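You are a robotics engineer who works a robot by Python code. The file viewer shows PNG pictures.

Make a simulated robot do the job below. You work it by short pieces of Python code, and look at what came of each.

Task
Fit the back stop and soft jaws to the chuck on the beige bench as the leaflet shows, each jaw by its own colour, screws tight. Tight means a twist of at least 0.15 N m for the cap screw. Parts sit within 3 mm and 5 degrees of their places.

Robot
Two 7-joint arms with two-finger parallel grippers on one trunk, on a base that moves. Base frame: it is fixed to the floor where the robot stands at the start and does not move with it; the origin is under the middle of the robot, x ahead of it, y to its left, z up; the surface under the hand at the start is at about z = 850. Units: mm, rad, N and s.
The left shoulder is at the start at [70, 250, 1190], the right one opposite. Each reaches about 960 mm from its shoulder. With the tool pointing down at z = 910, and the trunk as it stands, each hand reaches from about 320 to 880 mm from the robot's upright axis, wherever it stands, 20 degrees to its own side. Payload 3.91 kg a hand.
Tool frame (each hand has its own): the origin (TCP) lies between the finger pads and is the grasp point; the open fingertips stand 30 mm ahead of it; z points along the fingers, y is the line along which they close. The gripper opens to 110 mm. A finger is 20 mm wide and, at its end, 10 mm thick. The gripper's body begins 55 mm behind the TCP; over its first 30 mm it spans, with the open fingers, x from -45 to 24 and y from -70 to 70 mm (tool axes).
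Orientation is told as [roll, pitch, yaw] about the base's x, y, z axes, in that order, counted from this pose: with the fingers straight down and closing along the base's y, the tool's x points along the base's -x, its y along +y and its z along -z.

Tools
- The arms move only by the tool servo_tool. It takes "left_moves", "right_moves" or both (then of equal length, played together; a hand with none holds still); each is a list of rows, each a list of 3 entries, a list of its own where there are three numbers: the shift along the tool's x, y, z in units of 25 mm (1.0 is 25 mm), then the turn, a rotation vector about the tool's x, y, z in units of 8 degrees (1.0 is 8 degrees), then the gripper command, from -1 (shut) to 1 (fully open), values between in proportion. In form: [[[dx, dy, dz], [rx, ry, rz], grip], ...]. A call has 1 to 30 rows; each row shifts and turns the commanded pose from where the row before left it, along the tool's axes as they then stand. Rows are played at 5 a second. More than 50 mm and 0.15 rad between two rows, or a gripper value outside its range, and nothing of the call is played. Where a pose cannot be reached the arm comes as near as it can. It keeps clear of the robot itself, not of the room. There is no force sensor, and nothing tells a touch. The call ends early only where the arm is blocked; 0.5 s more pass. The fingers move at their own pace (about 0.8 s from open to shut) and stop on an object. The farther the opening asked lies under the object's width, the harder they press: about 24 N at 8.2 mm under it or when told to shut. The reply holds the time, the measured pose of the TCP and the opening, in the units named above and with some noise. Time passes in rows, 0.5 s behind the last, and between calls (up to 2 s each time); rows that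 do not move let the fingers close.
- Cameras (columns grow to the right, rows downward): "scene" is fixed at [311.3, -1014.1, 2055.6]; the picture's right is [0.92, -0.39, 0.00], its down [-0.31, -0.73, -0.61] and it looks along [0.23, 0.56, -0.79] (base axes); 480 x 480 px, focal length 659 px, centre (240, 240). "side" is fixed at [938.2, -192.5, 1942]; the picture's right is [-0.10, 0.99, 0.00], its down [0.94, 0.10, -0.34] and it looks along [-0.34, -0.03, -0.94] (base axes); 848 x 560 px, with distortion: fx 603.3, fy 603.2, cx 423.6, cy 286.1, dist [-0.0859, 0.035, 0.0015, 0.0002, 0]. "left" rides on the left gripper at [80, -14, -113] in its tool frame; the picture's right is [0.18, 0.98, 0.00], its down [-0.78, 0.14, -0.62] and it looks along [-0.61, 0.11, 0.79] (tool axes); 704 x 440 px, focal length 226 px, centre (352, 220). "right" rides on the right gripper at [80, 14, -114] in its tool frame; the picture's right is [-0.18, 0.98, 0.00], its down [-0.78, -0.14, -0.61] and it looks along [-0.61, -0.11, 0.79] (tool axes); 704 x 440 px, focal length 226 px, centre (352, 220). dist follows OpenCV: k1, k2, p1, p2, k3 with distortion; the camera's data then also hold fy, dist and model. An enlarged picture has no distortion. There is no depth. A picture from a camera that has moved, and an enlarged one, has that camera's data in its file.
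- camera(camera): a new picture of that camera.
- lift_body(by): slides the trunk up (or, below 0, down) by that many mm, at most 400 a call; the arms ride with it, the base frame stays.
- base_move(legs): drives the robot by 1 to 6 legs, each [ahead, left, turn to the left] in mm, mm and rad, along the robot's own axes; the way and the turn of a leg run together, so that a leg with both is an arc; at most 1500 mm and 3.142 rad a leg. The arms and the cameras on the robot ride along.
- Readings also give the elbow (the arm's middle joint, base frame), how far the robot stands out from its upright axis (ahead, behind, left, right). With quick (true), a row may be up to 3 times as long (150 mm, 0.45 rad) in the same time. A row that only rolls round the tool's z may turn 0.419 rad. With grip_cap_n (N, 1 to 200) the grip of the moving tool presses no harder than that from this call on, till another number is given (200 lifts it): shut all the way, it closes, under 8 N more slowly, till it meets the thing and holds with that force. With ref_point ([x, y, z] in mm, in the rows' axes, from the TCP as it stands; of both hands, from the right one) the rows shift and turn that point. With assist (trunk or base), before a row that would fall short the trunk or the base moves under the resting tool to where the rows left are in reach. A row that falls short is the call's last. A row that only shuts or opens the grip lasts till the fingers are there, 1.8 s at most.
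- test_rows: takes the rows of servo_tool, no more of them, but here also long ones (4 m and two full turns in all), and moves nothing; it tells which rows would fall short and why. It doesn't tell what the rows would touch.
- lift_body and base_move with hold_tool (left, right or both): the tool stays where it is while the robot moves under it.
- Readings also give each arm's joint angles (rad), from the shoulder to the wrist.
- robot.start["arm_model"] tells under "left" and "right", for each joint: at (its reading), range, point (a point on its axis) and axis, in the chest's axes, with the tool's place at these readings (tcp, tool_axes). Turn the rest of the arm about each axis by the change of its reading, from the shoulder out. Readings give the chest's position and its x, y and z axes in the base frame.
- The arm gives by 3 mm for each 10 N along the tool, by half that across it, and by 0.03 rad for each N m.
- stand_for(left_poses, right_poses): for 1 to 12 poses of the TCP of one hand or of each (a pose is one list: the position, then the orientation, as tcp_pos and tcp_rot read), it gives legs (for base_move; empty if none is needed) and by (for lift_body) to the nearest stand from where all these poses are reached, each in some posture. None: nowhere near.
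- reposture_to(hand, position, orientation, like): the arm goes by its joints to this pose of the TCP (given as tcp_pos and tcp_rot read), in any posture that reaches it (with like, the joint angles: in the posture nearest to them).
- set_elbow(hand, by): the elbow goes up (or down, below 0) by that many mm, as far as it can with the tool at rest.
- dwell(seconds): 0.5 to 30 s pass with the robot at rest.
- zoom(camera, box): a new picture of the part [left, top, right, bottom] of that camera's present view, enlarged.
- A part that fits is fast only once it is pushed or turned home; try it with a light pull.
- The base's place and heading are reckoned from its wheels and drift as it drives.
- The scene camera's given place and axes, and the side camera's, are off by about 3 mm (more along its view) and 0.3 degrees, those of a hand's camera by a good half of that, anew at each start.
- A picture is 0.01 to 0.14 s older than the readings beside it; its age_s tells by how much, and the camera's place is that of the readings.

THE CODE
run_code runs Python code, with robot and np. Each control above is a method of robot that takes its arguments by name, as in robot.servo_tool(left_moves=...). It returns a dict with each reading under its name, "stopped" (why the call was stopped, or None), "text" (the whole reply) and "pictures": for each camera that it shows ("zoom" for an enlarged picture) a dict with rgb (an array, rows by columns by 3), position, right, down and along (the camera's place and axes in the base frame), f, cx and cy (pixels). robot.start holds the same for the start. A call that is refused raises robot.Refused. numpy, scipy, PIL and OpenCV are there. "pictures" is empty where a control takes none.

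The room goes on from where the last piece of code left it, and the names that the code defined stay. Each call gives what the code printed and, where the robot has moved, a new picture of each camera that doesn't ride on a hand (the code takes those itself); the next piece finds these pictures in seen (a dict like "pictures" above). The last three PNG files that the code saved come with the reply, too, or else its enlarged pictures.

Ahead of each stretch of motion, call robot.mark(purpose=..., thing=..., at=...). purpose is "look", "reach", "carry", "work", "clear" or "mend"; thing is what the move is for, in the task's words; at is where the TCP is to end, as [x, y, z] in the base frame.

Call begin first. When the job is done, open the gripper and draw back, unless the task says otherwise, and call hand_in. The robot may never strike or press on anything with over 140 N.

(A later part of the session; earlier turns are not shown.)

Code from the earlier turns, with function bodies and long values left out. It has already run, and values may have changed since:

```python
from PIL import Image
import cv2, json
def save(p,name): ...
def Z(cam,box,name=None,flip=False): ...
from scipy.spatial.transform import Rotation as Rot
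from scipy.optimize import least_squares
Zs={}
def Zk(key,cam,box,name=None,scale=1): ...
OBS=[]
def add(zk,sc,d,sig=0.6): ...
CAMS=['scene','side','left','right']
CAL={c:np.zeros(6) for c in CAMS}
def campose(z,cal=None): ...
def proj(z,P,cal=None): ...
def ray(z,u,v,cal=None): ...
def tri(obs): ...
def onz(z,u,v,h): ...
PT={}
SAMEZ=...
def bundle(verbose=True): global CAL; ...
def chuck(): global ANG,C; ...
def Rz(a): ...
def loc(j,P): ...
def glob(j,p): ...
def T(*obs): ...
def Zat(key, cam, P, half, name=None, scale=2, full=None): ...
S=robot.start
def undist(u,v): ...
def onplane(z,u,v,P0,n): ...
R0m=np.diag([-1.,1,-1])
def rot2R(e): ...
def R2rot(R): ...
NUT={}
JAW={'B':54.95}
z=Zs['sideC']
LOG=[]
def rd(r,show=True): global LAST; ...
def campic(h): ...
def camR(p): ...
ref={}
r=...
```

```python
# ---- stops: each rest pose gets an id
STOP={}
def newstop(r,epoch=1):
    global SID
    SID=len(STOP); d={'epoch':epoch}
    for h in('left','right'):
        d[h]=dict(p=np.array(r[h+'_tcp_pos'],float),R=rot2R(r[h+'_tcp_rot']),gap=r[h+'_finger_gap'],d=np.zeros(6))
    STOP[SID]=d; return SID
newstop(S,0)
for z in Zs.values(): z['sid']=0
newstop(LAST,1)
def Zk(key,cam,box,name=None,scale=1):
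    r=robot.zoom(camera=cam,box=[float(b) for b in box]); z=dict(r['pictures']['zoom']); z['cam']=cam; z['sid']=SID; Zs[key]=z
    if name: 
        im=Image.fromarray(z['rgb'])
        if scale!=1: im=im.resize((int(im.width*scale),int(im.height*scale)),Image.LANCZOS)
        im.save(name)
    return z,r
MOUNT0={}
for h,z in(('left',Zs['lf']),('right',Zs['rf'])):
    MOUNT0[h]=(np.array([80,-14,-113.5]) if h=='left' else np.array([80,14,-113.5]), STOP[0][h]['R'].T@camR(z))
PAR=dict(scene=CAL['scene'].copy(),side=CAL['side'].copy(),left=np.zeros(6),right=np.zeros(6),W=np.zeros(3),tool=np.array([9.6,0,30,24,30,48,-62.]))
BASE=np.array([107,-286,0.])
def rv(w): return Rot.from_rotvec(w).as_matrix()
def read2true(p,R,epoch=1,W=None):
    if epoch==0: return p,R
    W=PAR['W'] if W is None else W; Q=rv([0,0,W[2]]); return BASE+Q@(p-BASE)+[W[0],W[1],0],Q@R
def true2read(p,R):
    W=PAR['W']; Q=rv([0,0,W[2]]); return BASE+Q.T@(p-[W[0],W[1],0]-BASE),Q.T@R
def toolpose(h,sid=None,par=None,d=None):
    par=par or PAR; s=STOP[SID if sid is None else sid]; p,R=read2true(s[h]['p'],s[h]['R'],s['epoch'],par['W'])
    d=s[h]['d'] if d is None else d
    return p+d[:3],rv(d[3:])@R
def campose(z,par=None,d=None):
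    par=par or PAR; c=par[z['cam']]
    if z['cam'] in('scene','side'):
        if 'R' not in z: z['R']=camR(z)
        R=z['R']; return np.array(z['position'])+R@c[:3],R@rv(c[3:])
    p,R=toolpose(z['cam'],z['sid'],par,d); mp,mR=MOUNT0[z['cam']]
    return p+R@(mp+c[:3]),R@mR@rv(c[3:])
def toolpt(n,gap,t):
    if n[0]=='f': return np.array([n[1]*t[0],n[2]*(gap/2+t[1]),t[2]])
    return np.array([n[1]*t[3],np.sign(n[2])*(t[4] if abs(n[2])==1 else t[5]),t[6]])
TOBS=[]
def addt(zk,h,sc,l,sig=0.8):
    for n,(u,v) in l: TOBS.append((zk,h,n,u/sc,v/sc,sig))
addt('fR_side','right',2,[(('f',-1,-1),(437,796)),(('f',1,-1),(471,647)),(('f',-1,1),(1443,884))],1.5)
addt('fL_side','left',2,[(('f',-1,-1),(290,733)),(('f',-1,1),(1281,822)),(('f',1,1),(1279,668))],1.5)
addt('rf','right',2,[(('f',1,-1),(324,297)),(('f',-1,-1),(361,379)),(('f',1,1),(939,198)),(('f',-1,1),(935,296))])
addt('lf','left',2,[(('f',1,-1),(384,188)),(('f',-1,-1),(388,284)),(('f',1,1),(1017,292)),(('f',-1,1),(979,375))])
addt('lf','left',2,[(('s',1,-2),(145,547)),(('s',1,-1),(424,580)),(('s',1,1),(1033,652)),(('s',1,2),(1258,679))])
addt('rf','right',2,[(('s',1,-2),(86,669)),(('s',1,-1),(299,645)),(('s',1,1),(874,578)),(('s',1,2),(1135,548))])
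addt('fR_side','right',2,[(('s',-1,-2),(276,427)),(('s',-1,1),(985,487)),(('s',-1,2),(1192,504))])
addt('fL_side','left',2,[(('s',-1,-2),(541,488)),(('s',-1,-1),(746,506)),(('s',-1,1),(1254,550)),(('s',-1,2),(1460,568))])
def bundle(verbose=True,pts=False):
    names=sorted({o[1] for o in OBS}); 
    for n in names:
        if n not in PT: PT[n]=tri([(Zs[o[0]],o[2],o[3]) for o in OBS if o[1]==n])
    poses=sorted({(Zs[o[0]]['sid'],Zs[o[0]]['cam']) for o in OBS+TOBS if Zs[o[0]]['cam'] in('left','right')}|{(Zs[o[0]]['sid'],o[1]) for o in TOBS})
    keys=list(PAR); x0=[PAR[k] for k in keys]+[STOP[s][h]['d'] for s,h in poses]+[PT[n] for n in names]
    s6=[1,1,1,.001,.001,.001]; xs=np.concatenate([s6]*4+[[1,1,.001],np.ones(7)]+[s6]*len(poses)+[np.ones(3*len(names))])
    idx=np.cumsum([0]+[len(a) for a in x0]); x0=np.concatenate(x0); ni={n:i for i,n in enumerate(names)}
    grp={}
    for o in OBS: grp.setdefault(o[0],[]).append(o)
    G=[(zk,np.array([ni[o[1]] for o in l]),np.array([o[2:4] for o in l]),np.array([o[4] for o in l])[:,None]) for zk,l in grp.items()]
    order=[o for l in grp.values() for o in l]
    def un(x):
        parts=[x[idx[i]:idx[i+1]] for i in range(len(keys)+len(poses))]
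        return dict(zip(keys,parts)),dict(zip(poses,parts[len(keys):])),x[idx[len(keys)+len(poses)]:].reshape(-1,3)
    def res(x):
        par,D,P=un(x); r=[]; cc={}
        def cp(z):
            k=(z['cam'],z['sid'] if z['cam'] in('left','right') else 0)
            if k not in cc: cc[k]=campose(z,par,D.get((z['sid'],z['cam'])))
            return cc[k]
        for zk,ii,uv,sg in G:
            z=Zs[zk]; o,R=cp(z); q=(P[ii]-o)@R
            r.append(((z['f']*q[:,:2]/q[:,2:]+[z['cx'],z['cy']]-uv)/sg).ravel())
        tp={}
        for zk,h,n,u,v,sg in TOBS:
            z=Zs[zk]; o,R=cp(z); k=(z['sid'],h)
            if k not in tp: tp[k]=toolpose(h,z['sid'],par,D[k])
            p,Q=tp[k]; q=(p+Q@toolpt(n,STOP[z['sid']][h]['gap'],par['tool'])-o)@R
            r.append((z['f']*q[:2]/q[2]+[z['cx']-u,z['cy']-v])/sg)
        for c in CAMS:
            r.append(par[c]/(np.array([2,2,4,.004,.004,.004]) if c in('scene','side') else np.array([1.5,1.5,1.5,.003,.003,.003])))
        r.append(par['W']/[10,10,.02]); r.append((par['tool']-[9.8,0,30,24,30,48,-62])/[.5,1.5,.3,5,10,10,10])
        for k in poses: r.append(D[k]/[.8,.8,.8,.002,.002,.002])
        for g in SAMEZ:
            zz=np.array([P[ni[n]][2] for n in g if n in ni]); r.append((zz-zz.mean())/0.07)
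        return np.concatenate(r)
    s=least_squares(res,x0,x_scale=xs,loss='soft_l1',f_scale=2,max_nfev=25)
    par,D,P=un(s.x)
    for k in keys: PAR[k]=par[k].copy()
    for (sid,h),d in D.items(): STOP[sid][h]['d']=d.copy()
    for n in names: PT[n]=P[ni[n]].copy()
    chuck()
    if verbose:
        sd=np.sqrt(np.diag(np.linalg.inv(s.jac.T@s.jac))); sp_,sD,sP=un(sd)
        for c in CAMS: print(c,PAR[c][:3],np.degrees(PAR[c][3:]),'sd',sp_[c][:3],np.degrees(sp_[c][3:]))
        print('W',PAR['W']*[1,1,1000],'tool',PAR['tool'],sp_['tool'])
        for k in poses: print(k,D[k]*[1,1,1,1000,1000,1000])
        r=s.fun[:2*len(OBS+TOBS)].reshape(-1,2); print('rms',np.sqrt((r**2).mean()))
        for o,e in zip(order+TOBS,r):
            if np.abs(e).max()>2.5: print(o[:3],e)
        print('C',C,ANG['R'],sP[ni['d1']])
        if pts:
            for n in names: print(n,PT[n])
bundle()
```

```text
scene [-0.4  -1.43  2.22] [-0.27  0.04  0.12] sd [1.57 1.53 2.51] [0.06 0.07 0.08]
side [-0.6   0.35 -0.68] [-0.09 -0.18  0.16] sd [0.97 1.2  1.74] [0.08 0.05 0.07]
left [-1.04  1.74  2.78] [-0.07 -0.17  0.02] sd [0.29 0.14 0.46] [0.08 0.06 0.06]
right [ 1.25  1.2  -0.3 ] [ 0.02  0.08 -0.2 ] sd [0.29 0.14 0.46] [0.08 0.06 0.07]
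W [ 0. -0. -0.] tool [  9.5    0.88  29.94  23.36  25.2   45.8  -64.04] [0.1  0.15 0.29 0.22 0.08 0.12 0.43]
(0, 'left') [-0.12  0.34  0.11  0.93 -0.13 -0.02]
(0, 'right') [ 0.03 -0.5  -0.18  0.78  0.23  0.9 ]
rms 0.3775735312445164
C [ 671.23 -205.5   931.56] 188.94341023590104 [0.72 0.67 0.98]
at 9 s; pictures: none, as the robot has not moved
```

```python
from scipy import ndimage as ndi
from PIL import ImageDraw
def proj(z,P,cp=None):
    o,R=cp or campose(z); q=(np.asarray(P,float)-o)@R
    return np.stack([z['f']*q[...,0]/q[...,2]+z['cx'], z['f']*q[...,1]/q[...,2]+z['cy']],-1)
def ray(z,u,v):
    o,R=campose(z); d=R@np.array([(u-z['cx'])/z['f'],(v-z['cy'])/z['f'],1]); return o,d/np.linalg.norm(d)
def smooth(z):
    if 'sm' not in z: z['sm']=cv2.GaussianBlur(np.sqrt(z['rgb'].astype(np.float32))*16,(0,0),1.0)
    return z['sm']
def samp(z,uv):
    im=smooth(z); sh=uv.shape[:-1]; uv=uv.reshape(-1,2)
    return np.stack([ndi.map_coordinates(im[...,c],[uv[:,1]-.5,uv[:,0]-.5],order=1,mode='nearest') for c in range(3)],-1).reshape(sh+(3,))
def circ(P,r,n=48):
    a=np.arange(n)*2*np.pi/n; return np.asarray(P)+r*np.stack([np.cos(a),np.sin(a),0*a],1)
def find_circle(z,P,r,search_mm=4):
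    uv=proj(z,circ(P,r)); c=proj(z,P); t=np.roll(uv,-1,0)-np.roll(uv,1,0); n=np.stack([t[:,1],-t[:,0]],1); n/=np.linalg.norm(n,axis=1)[:,None]
    if ((uv-c)*n).sum()<0: n=-n
    pxmm=np.linalg.norm(uv-c,axis=1).max()/r; Sx=int(np.ceil(search_mm*pxmm)); st=max(1,Sx//14)
    g=np.arange(-Sx,Sx+1,st); off=np.stack(np.meshgrid(g,g),-1).reshape(-1,1,2); w=max(1.5,st)
    dif=samp(z,uv+off+n*w)-samp(z,uv+off-n*w); sc=np.minimum(np.linalg.norm(dif,axis=-1),40).mean(1); o=off[sc.argmax(),0].astype(float)
    s=np.arange(-max(3,st*2),max(3,st*2)+.1,.25); dr=0
    for it in range(2):
        base=uv+o+n*dr; q=base[:,None]+s[None,:,None]*n[:,None]
        gr=np.linalg.norm(samp(z,q+n[:,None]*.75)-samp(z,q-n[:,None]*.75),axis=-1); k=gr.argmax(1); gm=gr.max(1)
        ww=np.maximum(gr-.7*gm[:,None],0); e=(ww*s).sum(1)/np.maximum(ww.sum(1),1e-6)
        ok=(gm>4)&(k>0)&(k<len(s)-1)
        A=np.c_[n,np.ones(len(n))]; wt=ok*1.
        for j in range(6):
            x=np.linalg.lstsq(np.vstack([A*wt[:,None],[0,0,.5]]),np.r_[e*wt,0],rcond=None)[0]; rs=e-A@x; wt=ok/(1+(rs/.4)**2)
        o+=x[:2]; dr+=x[2]
    return c+o,(ok&(np.abs(rs)<.6)).mean(),dr/pxmm,o/pxmm
RAD=dict(rA=9,rB=9,yA=9,yB=9,bA=9,bB=9,d1=5.75,d2=5.75,d3=5.75,n1=4.2,n2=4.2,n3=4.2,hR=4.4,hY=4.4,hB=4.4,v1=4.4,v2=4.4,v3=4.4,s1=6.4,s2=6.4,s3=6.4,stop=10.8)
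def auto(cam,names,half_mm=22,search=4,store=True,minfrac=.55,sheet=None,sig=0.5):
    full=campic(cam); full['sid']=SID; tiles=[]; out=[]
    for n in names:
        o,R=campose(full); q=(PT[n]-o)@R
        if q[2]<20: continue
        uv=proj(full,PT[n]); H,W=full['rgb'].shape[:2]
        if not(4<uv[0]<W-4 and 4<uv[1]<H-4): continue
        half=max(H/12,half_mm*full['f']/q[2]); key=f'{cam}{SID}_{n}'
        z=Zat(key,cam,PT[n],half,full=full)
        c,fr,dr,o=find_circle(z,PT[n],RAD[n],search)
        good=fr>=minfrac and abs(dr)<.5
        out.append(f"{n}:{'ok' if good else 'NO'} {fr:.2f} dr{dr:.2f} {np.round(o,1)}")
        if good and store:
            OBS[:]=[x for x in OBS if x[0]!=key]; OBS.append((key,n,c[0],c[1],sig))
        if sheet:
            im=Image.fromarray(z['rgb']); d=ImageDraw.Draw(im); e=proj(z,circ(PT[n],RAD[n]+dr,24))-proj(z,PT[n])+c
            for u,v in e: d.point((u-.5,v-.5),fill=(0,255,0) if good else (255,0,255))
            w=max(30,int(np.abs(e-c).max()*1.6)); t=im.crop((int(c[0]-w),int(c[1]-w),int(c[0]+w),int(c[1]+w))).resize((200,200),Image.LANCZOS); ImageDraw.Draw(t).text((3,3),n,fill=(255,255,0)); tiles.append(np.array(t))
        z.pop('sm',None); z['rgb']=None
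    print(cam,'; '.join(out))
    if sheet and tiles:
        while len(tiles)%7: tiles.append(np.zeros_like(tiles[0]))
        Image.fromarray(np.vstack([np.hstack(tiles[i:i+7]) for i in range(0,len(tiles),7)])).save(sheet)
DOTS=['rA','rB','yA','yB','bA','bB','d1','d2','d3']
auto('side',DOTS+['n1','n2','n3','hR','hY','hB','v1','v2','v3','s1','s2','s3'],search=2,sheet='z1.png')
auto('scene',DOTS+['n1','n2','n3','hR','hB'],search=2)
auto('left',DOTS+['n1','n2','n3','hR','hY','hB'],search=8,sheet='z2.png')
auto('right',DOTS+['hB','v1','v2','s1','s2','s3','stop'],search=8,sheet='z3.png')
```

```text
side rA:ok 1.00 dr0.35 [-0.  0.]; rB:ok 1.00 dr0.35 [-0.1 -0.1]; yA:ok 0.81 dr0.40 [-0.   0.2]; yB:ok 1.00 dr0.35 [-0.1  0. ]; bA:ok 0.81 dr0.36 [-0.1  0.1]; bB:ok 0.81 dr0.38 [0.1 0. ]; d1:ok 1.00 dr0.10 [-0.   0.1]; d2:ok 1.00 dr0.09 [ 0. -0.]; d3:ok 1.00 dr0.10 [-0.1  0.1]; n1:ok 0.98 dr-0.03 [0.  0.1]; n2:ok 1.00 dr0.03 [-0.   0.2]; n3:ok 1.00 dr0.04 [0.1 0.1]; hR:NO 1.00 dr0.53 [0.  0.1]; hY:ok 1.00 dr0.41 [0. 0.]; hB:ok 0.81 dr0.42 [ 0.4 -0.3]; v1:ok 0.81 dr0.05 [0.2 0.2]; v2:ok 0.83 dr0.14 [0.3 0.3]; v3:ok 0.90 dr0.14 [0.1 0.3]; s1:ok 0.62 dr-0.02 [ 0.2 -0.2]; s2:ok 0.62 dr-0.01 [ 0.1 -0. ]; s3:ok 0.67 dr-0.04 [ 0.3 -0.1]
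scene rA:ok 0.90 dr0.31 [0. 0.]; rB:ok 0.58 dr0.39 [0.1 0.4]; yA:ok 0.83 dr0.43 [ 0.1 -0.1]; yB:ok 0.56 dr0.30 [-0.   0.4]; bA:ok 1.00 dr0.25 [0.  0.1]; bB:ok 1.00 dr0.28 [-0.   0.1]; d1:ok 1.00 dr0.02 [-0.   0.1]; d2:ok 1.00 dr0.00 [-0.   0.1]; d3:ok 1.00 dr0.03 [0.  0.1]; n1:ok 1.00 dr-0.20 [-0.1  0.1]; n2:ok 0.98 dr-0.27 [-0.   0.1]; n3:ok 1.00 dr-0.29 [0.  0.2]; hR:ok 0.65 dr0.08 [-0.2 -0.1]; hB:ok 0.98 dr0.39 [-0.3  0. ]
left rA:ok 0.58 dr0.36 [1.7 1.9]; rB:ok 1.00 dr0.40 [1.6 1.9]; yA:ok 1.00 dr0.37 [1.9 2.1]; yB:ok 0.92 dr0.26 [2. 2.]; bA:ok 1.00 dr0.42 [1.9 2. ]; bB:NO 0.12 dr-0.27 [ 7.9 -2.7]; d1:ok 1.00 dr0.00 [1.9 2. ]; d2:ok 1.00 dr0.01 [1.8 1.9]; d3:NO 0.23 dr0.29 [2.3 2.2]; n1:ok 0.79 dr-0.11 [1.2 1.7]; n2:ok 1.00 dr-0.19 [1.4 1.3]; n3:ok 1.00 dr-0.40 [2.1 1.6]; hR:ok 0.96 dr0.19 [1.8 1.9]; hY:ok 0.92 dr0.18 [1.6 1.1]; hB:ok 0.75 dr0.14 [1.9 2.1]
right rA:NO 0.46 dr0.23 [2.1 0.5]; yA:ok 0.69 dr0.25 [2.4 0.7]; yB:NO 0.23 dr-0.42 [-1.3 -6.2]; d1:ok 0.96 dr0.06 [2.4 0.5]; d3:ok 0.71 dr0.02 [2.4 0.7]; hB:ok 0.60 dr0.39 [2.5 0.2]; v1:ok 0.79 dr0.14 [2.4 0.7]; v2:ok 0.98 dr0.28 [2.5 0.6]; s1:ok 0.81 dr-0.00 [2.3 0.6]; s2:ok 0.83 dr0.01 [2.1 0.6]; s3:NO 0.21 dr0.00 [2.2 0.7]; stop:ok 0.58 dr0.16 [1.8 0.4]
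at 9 s; pictures: z1.png, z2.png, z3.png
```

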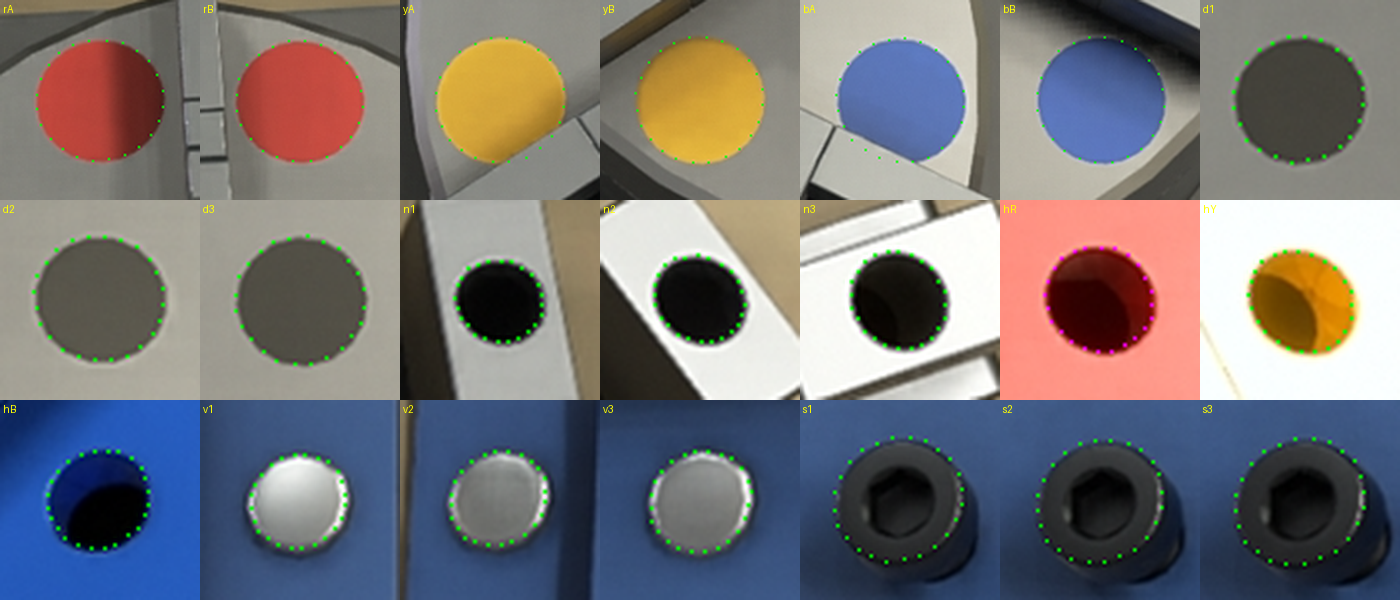

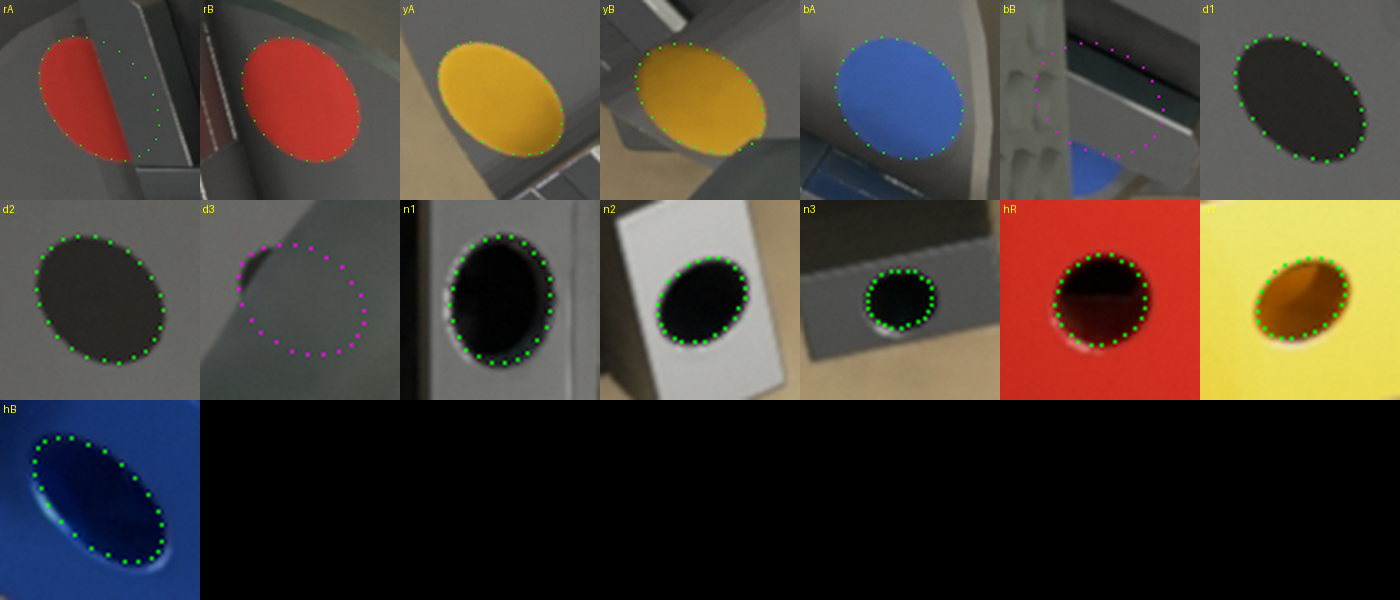

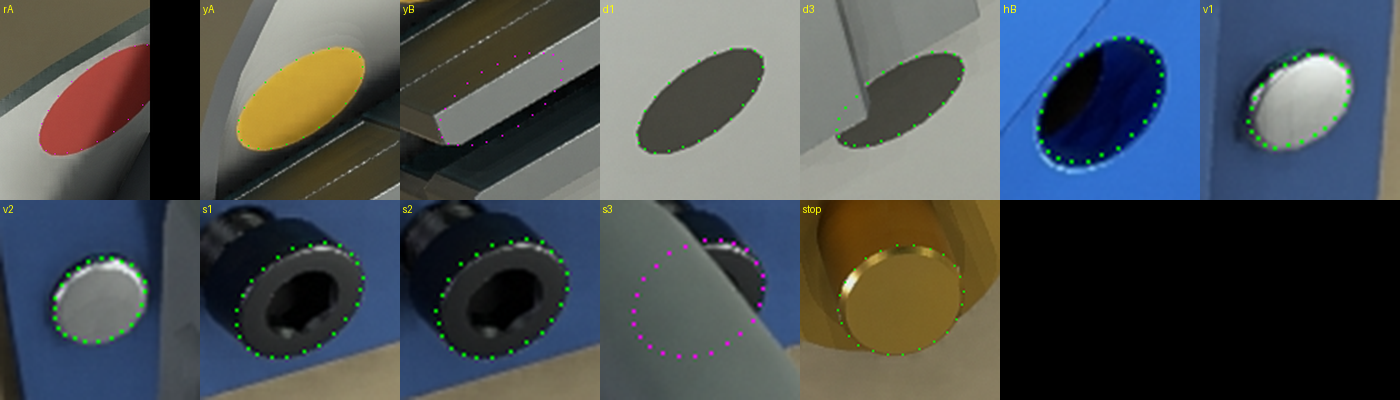

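```python
for k in DOTS[:6]: RAD[k]=9.35
for k in DOTS[6:]: RAD[k]=5.78
for k in ['hR','hY','hB']: RAD[k]=4.75
for k in ['n1','n2','n3']: RAD[k]=4.05
OBS[:]=[(o[:4]+(max(o[4],1.0),)) if (o[1] not in DOTS and '_' in o[0]) else o for o in OBS]
bundle(pts=True)
from scipy.spatial.transform import Slerp
def Ryaw(y): return Rz(y)@R0m
CMD={h:[np.array(LAST[h+'_tcp_pos'],float),Ryaw(0)] for h in('left','right')}; GRIP={'left':1.,'right':1.}
def g_of(gap): return float(np.clip(gap/55-1,-1,1))
def path(p0,R0,wps,v=180,w=35,acc=350,blend=25,n=None,rotspan=None):
    """wps: list of (pos, R). Smooth path with rounded corners; returns poses at 5 Hz."""
    P=[np.asarray(p0,float)]+[np.asarray(a[0],float) for a in wps]; Rs=[R0]+[a[1] for a in wps]
    Q=Rot.from_matrix(np.array(Rs)); L=[max(np.linalg.norm(P[i+1]-P[i]),np.degrees((Q[i+1]*Q[i].inv()).magnitude())*v/w,1e-3) for i in range(len(wps))]
    Sx=np.r_[0,np.cumsum(L)]; tot=Sx[-1]; P=np.array(P); sl=Slerp(Sx,Q)
    vv=min(v,np.sqrt(acc*tot)); Tt=tot/vv+vv/acc; N=n or max(1,int(np.ceil(Tt/.2))); t=np.arange(1,N+1)/N*Tt; ta=vv/acc
    s=np.where(t<ta,.5*acc*t*t,np.where(t>Tt-ta,tot-.5*acc*(Tt-t)**2,.5*vv*ta+vv*(t-ta))); s=np.clip(s,0,tot); out=[]
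    for si in s:
        b=min(blend,si,tot-si); ss=np.clip(si+np.linspace(-b,b,9),0,tot)
        out.append((np.array([np.interp(ss,Sx,P[:,k]).mean() for k in range(3)]),sl(ss).mean().as_matrix()))
    return out
def torows(h,poses,grips,start=None):
    p,R=start or CMD[h]; rows=[]
    for (q,Q),g in zip(poses,grips):
        rows.append([(R.T@(q-p)/25).tolist(),(Rot.from_matrix(R.T@Q).as_rotvec()/np.radians(8)).tolist(),float(g)]); p,R=q,Q
    return rows
def plan(h,wps,grip=None,gspan=(0,1),true=True,**kw):
    if true: wps=[true2read(np.asarray(p,float),R) for p,R in wps]
    po=path(CMD[h][0],CMD[h][1],wps,**kw); g0=GRIP[h]; g1=g0 if grip is None else grip; n=len(po)
    f=np.clip((np.arange(1,n+1)/n-gspan[0])/max(gspan[1]-gspan[0],1e-6),0,1)
    return po,list(g0+(g1-g0)*f)
def play(plans,show=True,**kw):
    n=max(len(p[0]) for p in plans.values()); P={h:(list(po)+[po[-1]]*(n-len(po)),list(g)+[g[-1]]*(n-len(g))) for h,(po,g) in plans.items()}
    for i in range(0,n,30):
        a={h+'_moves':torows(h,po[i:i+30],g[i:i+30]) for h,(po,g) in P.items()}
        r=robot.servo_tool(**a,**kw)
        for h,(po,g) in P.items(): CMD[h]=[po[i:i+30][-1][0].copy(),po[i:i+30][-1][1].copy()]; GRIP[h]=g[i:i+30][-1]
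        if r['stopped']: print('STOPPED',r['text']); break
    rd(r,False); newstop(r)
    if show:
        for h in P:
            s=STOP[SID][h]; print(f"t{r['time']} sid{SID}",h,s['p'],np.degrees(r[h+'_tcp_rot']),'err',s['p']-CMD[h][0],Rot.from_matrix(s['R']@CMD[h][1].T).as_rotvec()*1000,'gap',s['gap'],'q',np.array(r[h+'_joint angles']))
    return r
def test(h,wps,start=None):
    po=[true2read(np.asarray(p,float),R) for p,R in wps]
    print(robot.test_rows(**{h+'_moves':torows(h,po,[GRIP[h]]*len(po),start)})['text'])
st=PT['stop']
test('right',[(st+[0,0,70],Ryaw(0)),(st+[0,0,15],Ryaw(0)),(st+[0,0,150],Ryaw(0)),(C+[0,0,130],Ryaw(30)),(C+[0,0,50],Ryaw(30))])
n1=PT['n1']
test('left',[(n1+[0,0,70],Ryaw(11)),(n1+[0,0,22],Ryaw(11)),(n1+[0,0,110],Ryaw(11)),(glob('R',[105,0,50]),Ryaw(9)),(glob('R',[70,0,50]),Ryaw(9))])
```

```text
scene [-0.71 -1.8   1.33] [-0.27  0.06  0.12] sd [1.4  1.3  1.74] [0.05 0.06 0.07]
side [-0.58  0.16 -1.32] [-0.1  -0.19  0.16] sd [0.92 1.07 1.25] [0.07 0.05 0.06]
left [-1.05  1.76  2.8 ] [-0.07 -0.18  0.05] sd [0.25 0.13 0.42] [0.07 0.06 0.06]
right [ 1.26  1.21 -0.26] [ 0.01  0.08 -0.22] sd [0.26 0.13 0.42] [0.07 0.06 0.06]
W [-0.75 -1.97  0.06] tool [  9.5    0.89  29.95  23.32  25.21  45.82 -63.98] [0.1  0.14 0.29 0.21 0.08 0.1  0.41]
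(0, 'left') [-0.04  0.39  0.52  0.84 -0.37  0.47]
(0, 'right') [ 0.01 -0.58  0.1   1.19  0.15  0.72]
(1, 'left') [-0.26 -0.13 -0.16  0.39  0.55 -1.79]
(1, 'right') [ 0.26  0.12 -0.64 -1.38 -0.43  0.58]
rms 0.3832053388453446
C [ 671.38 -205.52  931.82] 188.94594624975014 [0.66 0.64 0.75]
B1 [ 594.81 -310.7   866.07]
B2 [ 566.19 -129.26  866.07]
B3 [ 775.11 -282.51  866.07]
B4 [ 747.52 -100.66  866.08]
bA [ 668.97 -133.98  931.84]
bB [ 721.15 -154.11  931.82]
bj1 [ 626.31 -425.74  869.52]
bj2 [ 650.24 -442.57  869.51]
bj3 [ 604.92 -456.34  891.  ]
bj4 [ 628.79 -473.01  891.41]
d1 [ 652.73 -253.99  931.81]
d2 [ 638.72 -165.12  931.83]
d3 [ 722.66 -197.49  931.81]
hB [ 628.12 -448.73  869.54]
hR [660.09  39.75 869.53]
hY [667.69 222.17 869.52]
n1 [501.43  -9.22 874.57]
n2 [605.2  183.11 874.57]
n3 [759.53  60.74 874.57]
rA [ 610.57 -243.33  931.83]
rB [ 601.93 -188.16  931.81]
s1 [ 711.65 -461.95  876.29]
s2 [ 717.82 -501.35  876.29]
s3 [ 723.98 -540.8   876.29]
stop [ 733.19 -637.45  905.05]
v1 [ 705.99 -426.47  854.17]
v2 [ 729.58 -576.5   854.18]
v3 [ 836.14 -482.7   853.9 ]
yA [ 691.1  -274.34  931.85]
yB [ 734.62 -239.15  931.81]
right hand would fall short: row 4, 5 (row 4: joint 1, 2 at its end (1 is at the shoulder); short by 240.0 mm and 0.279 rad; another posture of the arm reaches the last pose; with assist the robot looks for a place from which the rows are in reach)
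every row is in reach
at 9 s; pictures: scene, side
```

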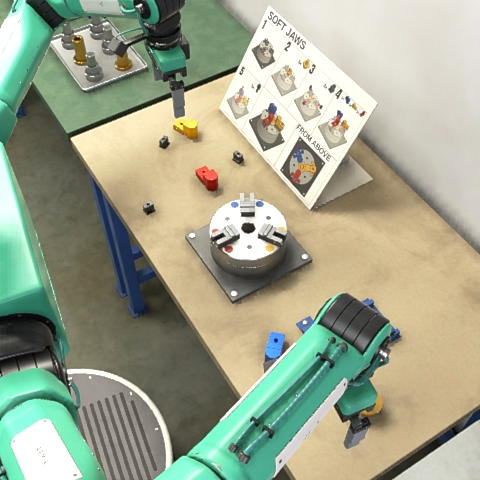

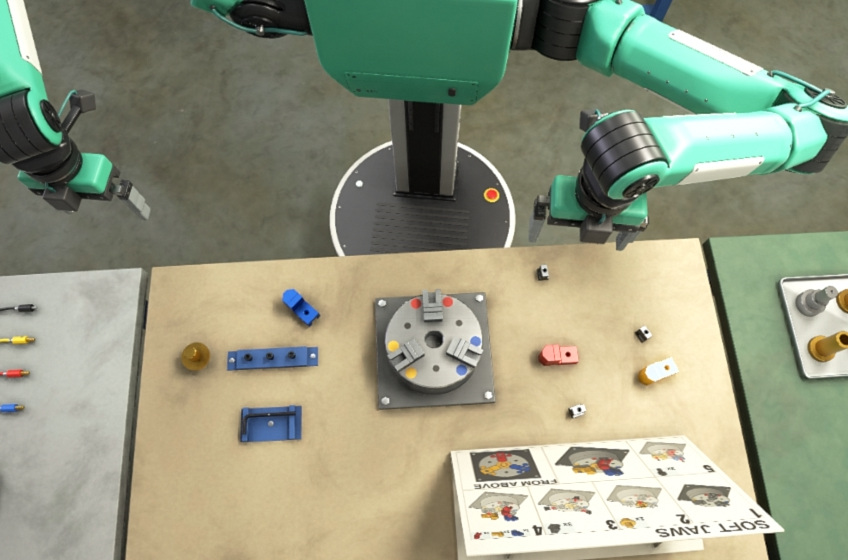

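```python
AM=S['arm_model']
def fk(h,q,allp=False):
    m=AM[h]; R=np.eye(3); t=np.zeros(3); pts=[]
    for i in range(7):
        a=np.array(m['axis'][i]); a/=np.linalg.norm(a); p=np.array(m['point'][i]); pts.append(R@p+t); Q=rv(a*(q[i]-m['at'][i]))
        t=R@(p-Q@p)+t; R=R@Q
    cp=np.array(LAST['chest position']); cR=np.array(LAST['chest axes']).T
    p=cp+cR@(R@np.array(m['tcp'])+t); Rt=cR@R@np.array(m['tool_axes']).T
    return (p,Rt,[cp+cR@x for x in pts]) if allp else (p,Rt)
def ik(h,p,R,q0,w=0.02,elz=None):
    lo,hi=np.array(AM[h]['range']).T
    def f(q):
        a,B,pts=fk(h,q,True); r=[(a-p)/100,Rot.from_matrix(B@R.T).as_rotvec(),w*(q-q0)*[1,1,1,.3,.3,.3,.05]]
        if elz is not None: r.append([(pts[3][2]-elz)/300])
        return np.concatenate(r)
    s=least_squares(f,np.clip(q0,lo+1e-3,hi-1e-3),bounds=(lo,hi)); return s.x,np.abs(s.fun[:6]).max(),fk(h,s.x,True)[2][3]
for h in('left','right'): print(fk(h,LAST[h+'_joint angles'])[0],LAST[h+'_tcp_pos'])
qr=np.array(LAST['right_joint angles'])
for elz in (1150,1220,1290):
  print(elz)
  for q0 in ([1.6,.5,1.4,1.4,1.5,1.6,0],[1.6,.5,1.4,1.4,-1.5,-1.6,0],[1.6,.5,-1.4,1.4,1.5,-1.6,0],[1.6,.5,-1.4,1.4,-1.5,1.6,0]):
    q,e,el=ik('right',st+[0,0,90],Ryaw(0),np.array(q0),elz=elz); print(q,round(e,3),el)
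```

```text
[ 574.19  -16.97 1213.94] [578.8, -17.8, 1211.6]
[ 579.54 -706.82 1183.21] [582.5, -706.9, 1180.1]
1150
[ 1.34 -0.4   1.23  1.42  1.8   2.01  2.18] 0.177 [ 543.52 -396.41 1110.57]
[ 1.34 -0.4   1.23  1.42 -1.34 -2.01 -0.96] 0.177 [ 543.51 -396.4  1110.53]
[ 1.4   0.93 -1.33  1.6   1.47 -1.67  0.65] 0.0 [ 428.   -844.57 1150.04]
[ 1.4   0.93 -1.33  1.6  -1.67  1.67 -2.49] 0.0 [ 427.99 -844.59 1150.04]
1220
[ 1.78 -0.4   1.93  1.43  1.32  1.56  2.18] 0.18 [ 544.79 -396.13 1259.92]
[ 1.78 -0.4   1.93  1.43 -1.82 -1.56 -0.96] 0.18 [ 544.8  -396.13 1259.89]
[ 1.71  0.93 -1.78  1.6   1.65 -1.47  0.65] 0.0 [ 428.35 -845.11 1219.9 ]
[ 1.71  0.93 -1.78  1.6  -1.49  1.47 -2.49] 0.0 [ 428.34 -845.13 1219.9 ]
1290
[ 1.96 -0.4   2.19  1.52  1.15  1.26  2.22] 0.075 [ 526.43 -393.83 1321.43]
[ 1.96 -0.4   2.19  1.52 -1.99 -1.26 -0.92] 0.075 [ 526.44 -393.83 1321.4 ]
[ 1.99  0.85 -2.2   1.6   1.85 -1.27  0.62] 0.0 [ 432.23 -826.42 1289.8 ]
[ 1.99  0.85 -2.2   1.6  -1.3   1.27 -2.53] 0.0 [ 432.21 -826.43 1289.8 ]
at 9 s; pictures: none, as the robot has not moved
```

```python
tp,tR=true2read(st+[0,0,105],Ryaw(0))
q,e,el=ik('right',tp,tR,np.array([1.71,.93,-1.78,1.6,1.65,-1.47,.65]),elz=1260); print(q,el)
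for a in np.linspace(0,1,7):
    p_,R_,pts=fk('right',qr+(q-qr)*a,True); print(p_,pts[3])
qq=q
for P,y in [(st+[0,0,15],0),(C+[0,0,130],30),(C+[0,0,50],30),(PT['hB']+[0,0,50],55),(glob('B',[45,0,70]),69),(glob('R',[71,0,70]),30)]:
    qq,e,el=ik('right',P,Ryaw(y),qq); print(qq,round(e,3),el)
robot.mark(purpose='reach',thing='back stop',at=(st+[0,0,12]).tolist())
r=rd(robot.reposture_to(hand='right',position=tp.tolist(),orientation=R2rot(tR).tolist(),like=q.tolist())); newstop(r); CMD['right']=[tp,tR]
auto('right',DOTS+['hB','v1','v2','v3','s1','s2','s3','stop'],search=4,sheet='z1.png')
bundle()
Zat('tmp','right',st-[0,0,25],45,'z2.png')
```

```text
[ 1.87  0.9  -1.98  1.6   1.76 -1.4   0.64] [ 429.24 -837.67 1259.93]
[ 579.54 -706.82 1183.21] [ 244.42 -861.21 1411.6 ]
[ 554.17 -804.88 1150.54] [ 176.14 -905.73 1341.6 ]
[ 552.48 -834.05 1079.23] [ 163.46 -930.69 1252.98]
[ 586.7  -798.34 1010.42] [ 206.28 -934.86 1180.15]
[ 638.84 -726.4   973.58] [ 285.65 -919.02 1151.44]
[ 688.98 -659.8   973.58] [ 370.72 -885.53 1179.88]
[ 733.92 -635.52 1010.05] [ 429.24 -837.67 1259.93]
[ 1.76  0.88 -2.05  1.58  1.69 -1.24  0.65] 0.0 [ 441.7  -832.6  1229.34]
[ 1.88  0.1  -1.81  1.47  1.9  -1.41  0.79] 0.0 [ 558.62 -554.31 1306.01]
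[ 1.78  0.08 -1.88  1.48  1.81 -1.3   0.81] 0.0 [ 569.05 -549.17 1265.15]
[ 1.79  0.66 -2.06  1.95  1.61 -1.18  0.28] 0.0 [ 498.05 -765.67 1250.56]
[ 1.8  -0.03 -1.88  1.32  1.88 -1.33  0.08] 0.0 [ 566.14 -503.81 1274.12]
[ 1.86  0.13 -1.88  1.73  1.82 -1.27  0.99] 0.0 [ 560.54 -569.86 1295.75]
t 14.8 stopped None
left [ 578.8  -17.  1212.6] [0.06 0.06 0.  ] gap 110.0 q [ 1.85  0.96 -1.3   1.99 -1.2   1.95 -2.02]
right [ 733.8 -634.9 1009.3] [ 0.23  0.   -0.34] gap 110.0 q [ 1.81  0.93 -1.88  1.61  1.71 -1.45  0.66]
right v1:NO 0.31 dr-0.03 [-0.4  0.5]; v2:ok 0.81 dr0.18 [-0.1  0.7]; v3:NO 0.33 dr-0.07 [ 3.4 -4.3]; s1:ok 0.58 dr-0.12 [-0.4  0.8]; s2:ok 0.56 dr-0.11 [-0.4  0.8]; s3:ok 0.67 dr-0.09 [-0.4  0.8]; stop:ok 0.98 dr0.11 [-0.1  0.4]
scene [-0.65 -1.65  0.98] [-0.27  0.06  0.12] sd [1.39 1.28 1.63] [0.05 0.06 0.07]
side [-0.63  0.1  -1.56] [-0.11 -0.18  0.15] sd [0.92 1.06 1.18] [0.07 0.05 0.06]
left [-1.04  1.75  2.77] [-0.07 -0.18  0.05] sd [0.25 0.13 0.42] [0.07 0.06 0.06]
right [ 1.26  1.21 -0.3 ] [ 0.02  0.08 -0.24] sd [0.25 0.13 0.41] [0.07 0.06 0.06]
W [-0.96 -2.03  0.29] tool [  9.5    0.9   29.96  23.31  25.22  45.84 -63.99] [0.1  0.13 0.29 0.21 0.08 0.1  0.41]
(0, 'left') [-0.05  0.48  0.48  0.9  -0.34  0.53]
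(0, 'right') [ 0.02 -0.63  0.02  1.38 -0.    0.54]
(1, 'left') [-0.06 -0.1  -0.21  0.43  0.38 -1.93]
(1, 'right') [ 0.36 -0.04 -0.71 -1.29 -0.72  0.06]
(2, 'right') [-0.31  0.12  0.22 -0.62  0.7   1.28]
rms 0.38334238777743856
C [ 671.44 -205.47  931.63] 188.94910881648352 [0.65 0.65 0.68]
at 15 s; pictures: scene, side, z1.png, z2.png
```

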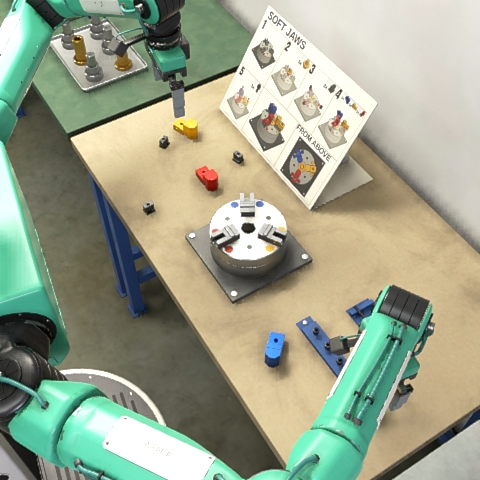

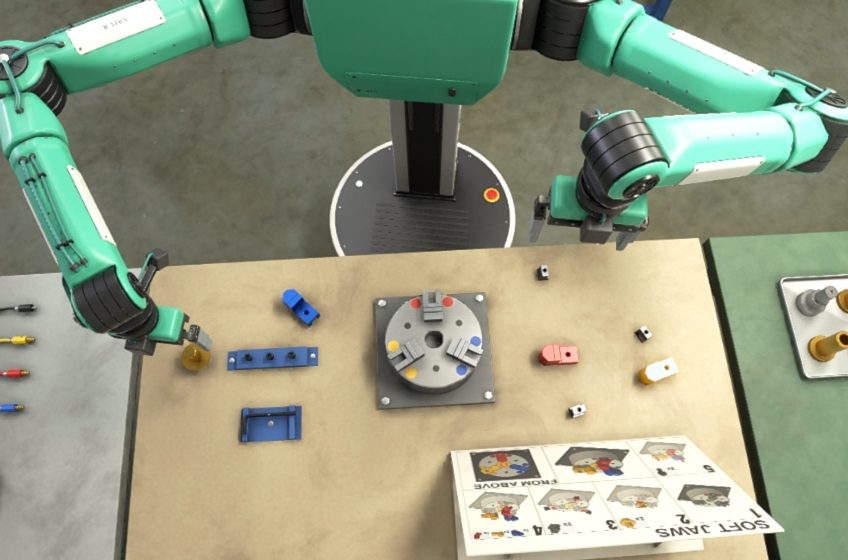

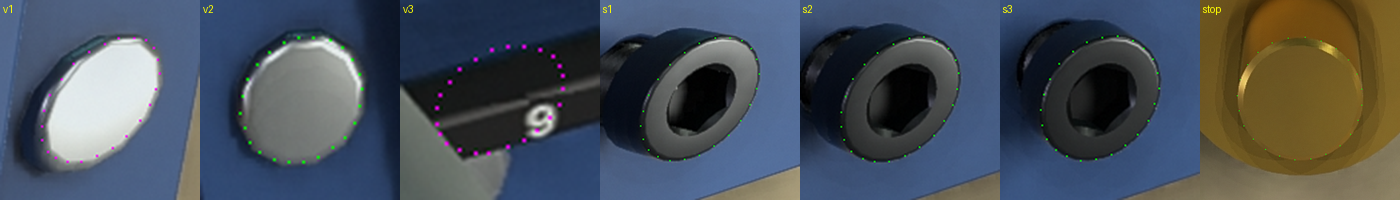

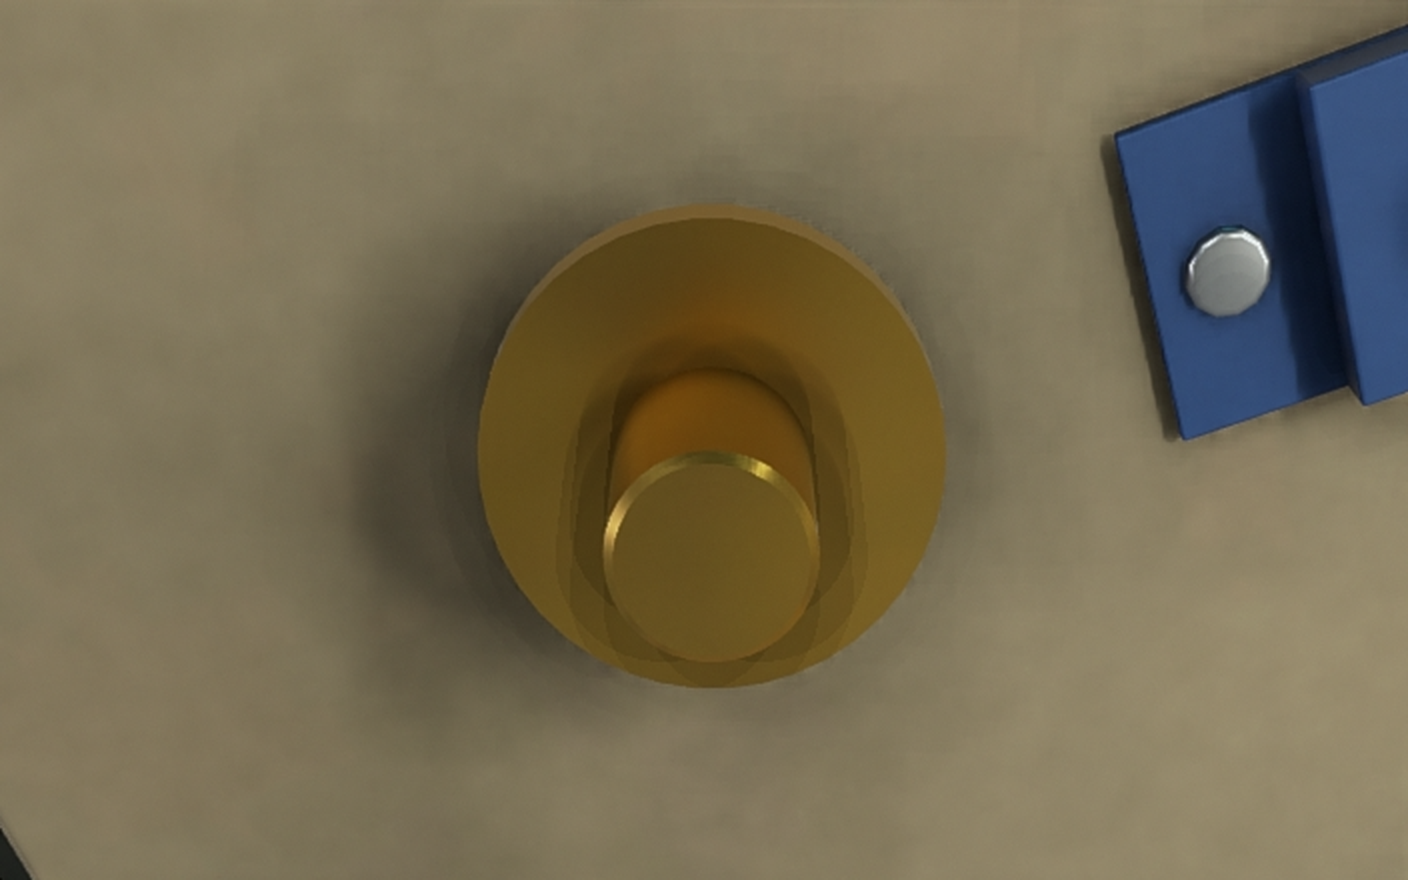

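```python
Zat('r2_key','right',[830,-490,866],50); Zat('r2_s3','right',PT['s3']-[0,0,8],19); Zat('r2_s2','right',PT['s2']-[0,0,8],19); Zat('r2_s1','right',PT['s1']-[0,0,8],19)
st=PT['stop'].copy()
def hold(pl,grip,n=1):
    po,g=pl; return po+[po[-1]]*n,g+[grip]*n
pl=plan('right',[(st+[0,0,12],Ryaw(0))],grip=g_of(40),gspan=(0,.6),v=120,acc=250)
r=play({'right':hold(pl,-1)})
Zk('hold_stop','right',[270,90,430,230],'z1.png',2)
Image.fromarray(Zs['r2_s1']['rgb']).resize((1408,880),Image.LANCZOS).save('z2.png')
```

```text
t17.0 sid3 right [ 732.5 -634.6  917. ] [ 0.11  0.17 -0.29] err [-1.59  1.13  0.26] [ 2.01  2.99 -4.71] gap 21.5 q [ 1.71  0.9  -1.96  1.59  1.65 -1.28  0.67]
at 17 s; pictures: scene, side, z1.png, z2.png
```

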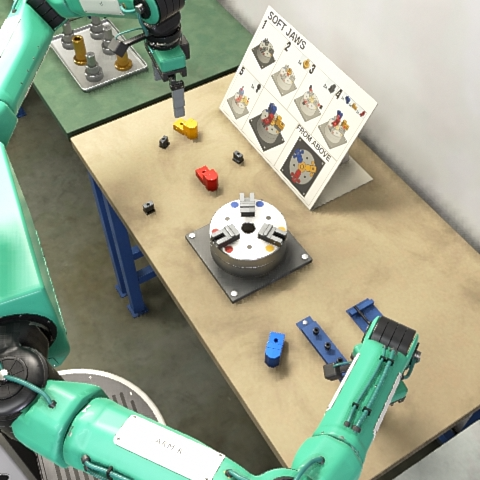

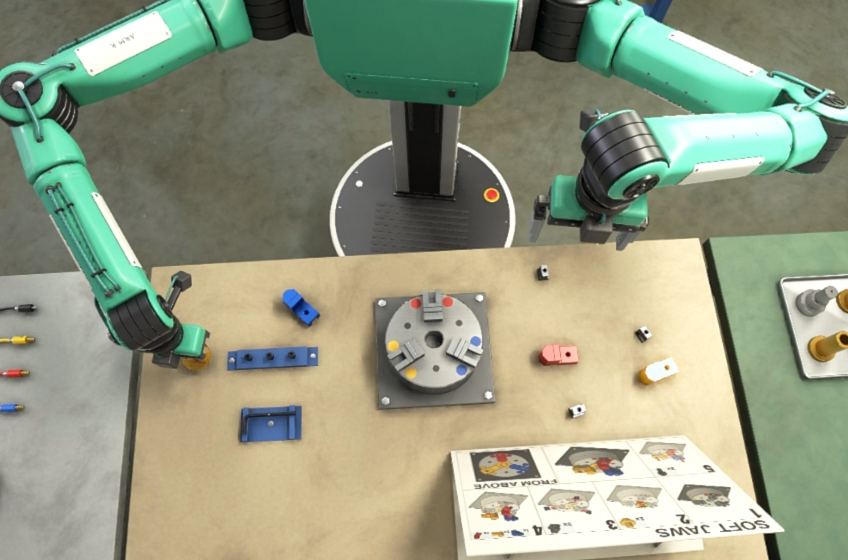

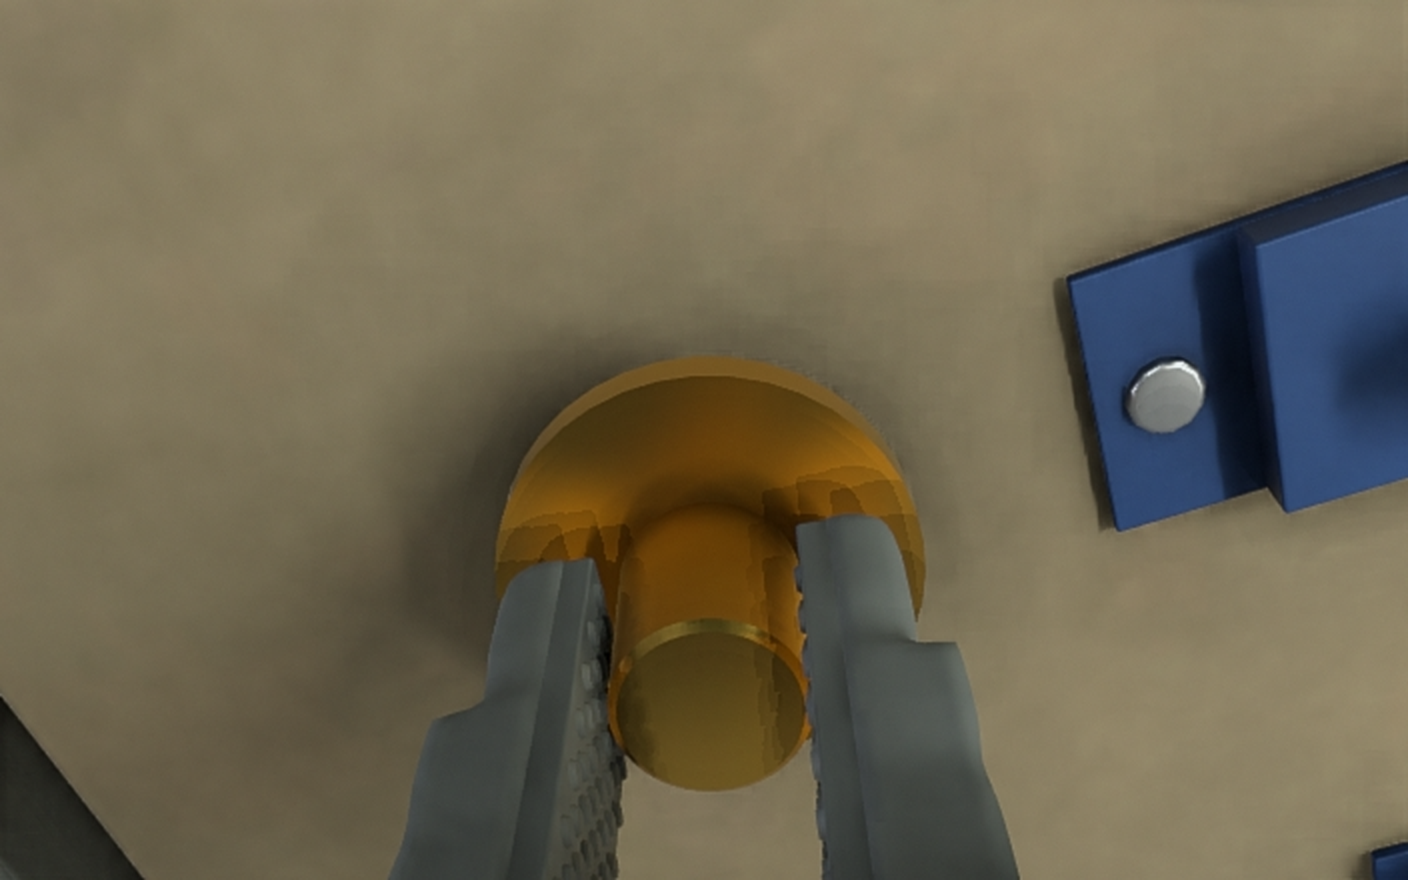

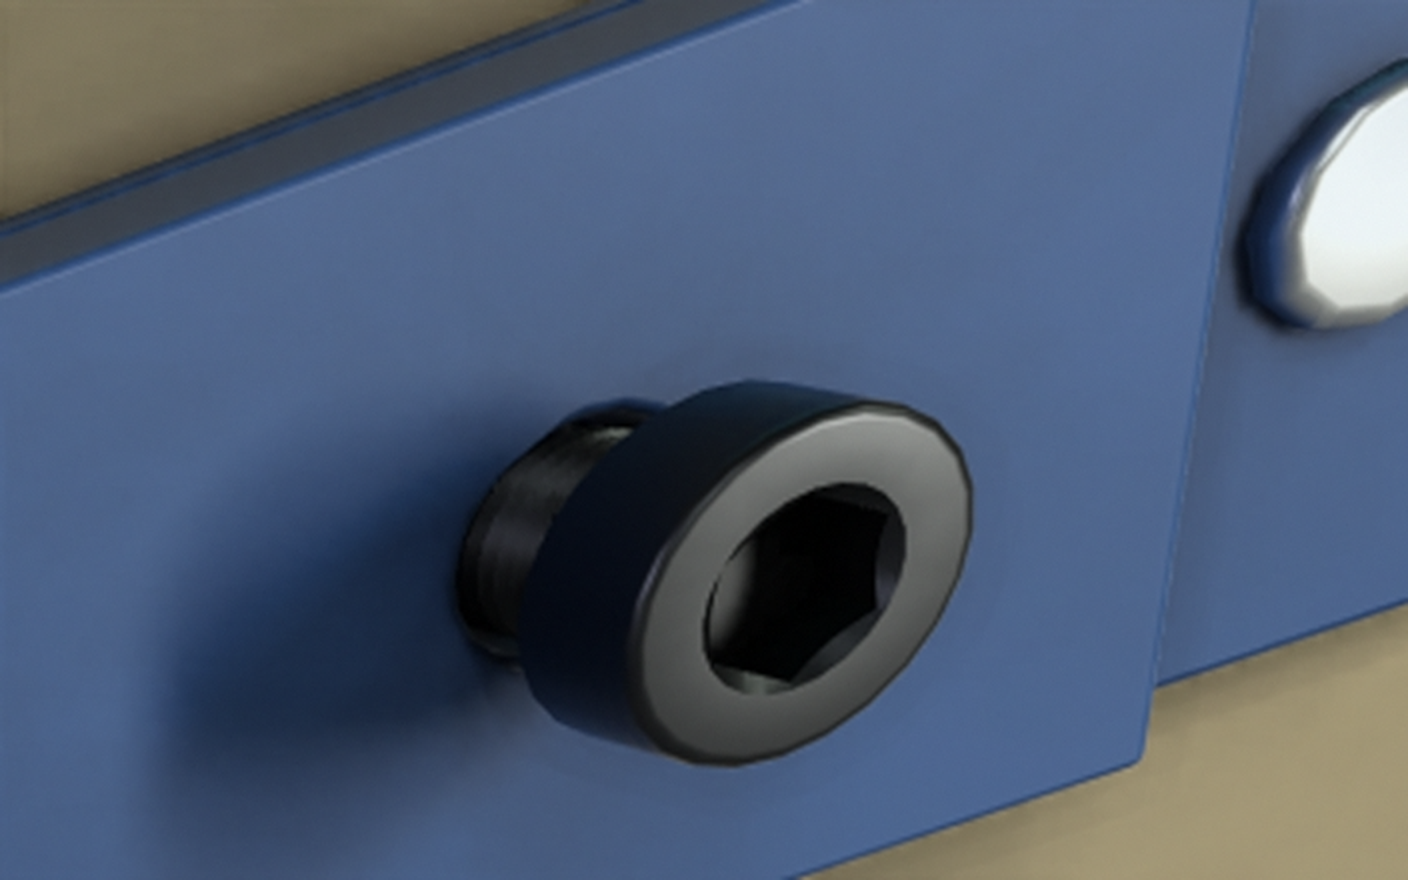

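```python
robot.mark(purpose='carry',thing='back stop',at=(C+[0,0,45]).tolist())
r=play({'right':plan('right',[(st+[0,0,150],Ryaw(0)),(C+[0,0,125],Ryaw(9)),(C+[0,0,76],Ryaw(9))],v=220,blend=45)})
auto('right',DOTS,search=4,sheet='z1.png')
bundle(False); p,R=toolpose('right'); print('true',p,np.degrees(R2rot(R)),C)
z=Zk('hold_stop2','right',[270,90,430,230],'z2.png',2)[0]
Zat('l_stop','left',C+[0,0,25],28,'z3.png')
```

```text
t21.6 sid4 right [ 673.  -203.1 1008.1] [-0.06  0.11  8.77] err [0.57 0.5  0.47] [-1.3   1.82 -3.79] gap 21.1 q [ 1.77  0.1  -1.8   1.49  1.79 -1.38  1.2 ]
right rA:ok 0.83 dr0.09 [-0.3  0.4]; rB:ok 1.00 dr0.09 [-0.1  0.1]; yA:ok 0.94 dr0.04 [-0.1  0.5]; yB:NO 0.15 dr-0.09 [4.  2.9]; bA:ok 1.00 dr0.07 [0.2 0.2]; bB:NO 0.40 dr-0.04 [0.4 0.5]; d1:ok 1.00 dr0.09 [-0.2  0.4]; d2:ok 0.98 dr0.10 [0.  0.2]; d3:NO 0.27 dr-0.00 [0.3 0.5]
true [ 671.82 -204.87 1007.51] [-0.1   0.08  8.64] [ 671.45 -205.47  931.82]
at 22 s; pictures: scene, side, z1.png, z2.png, z3.png
```

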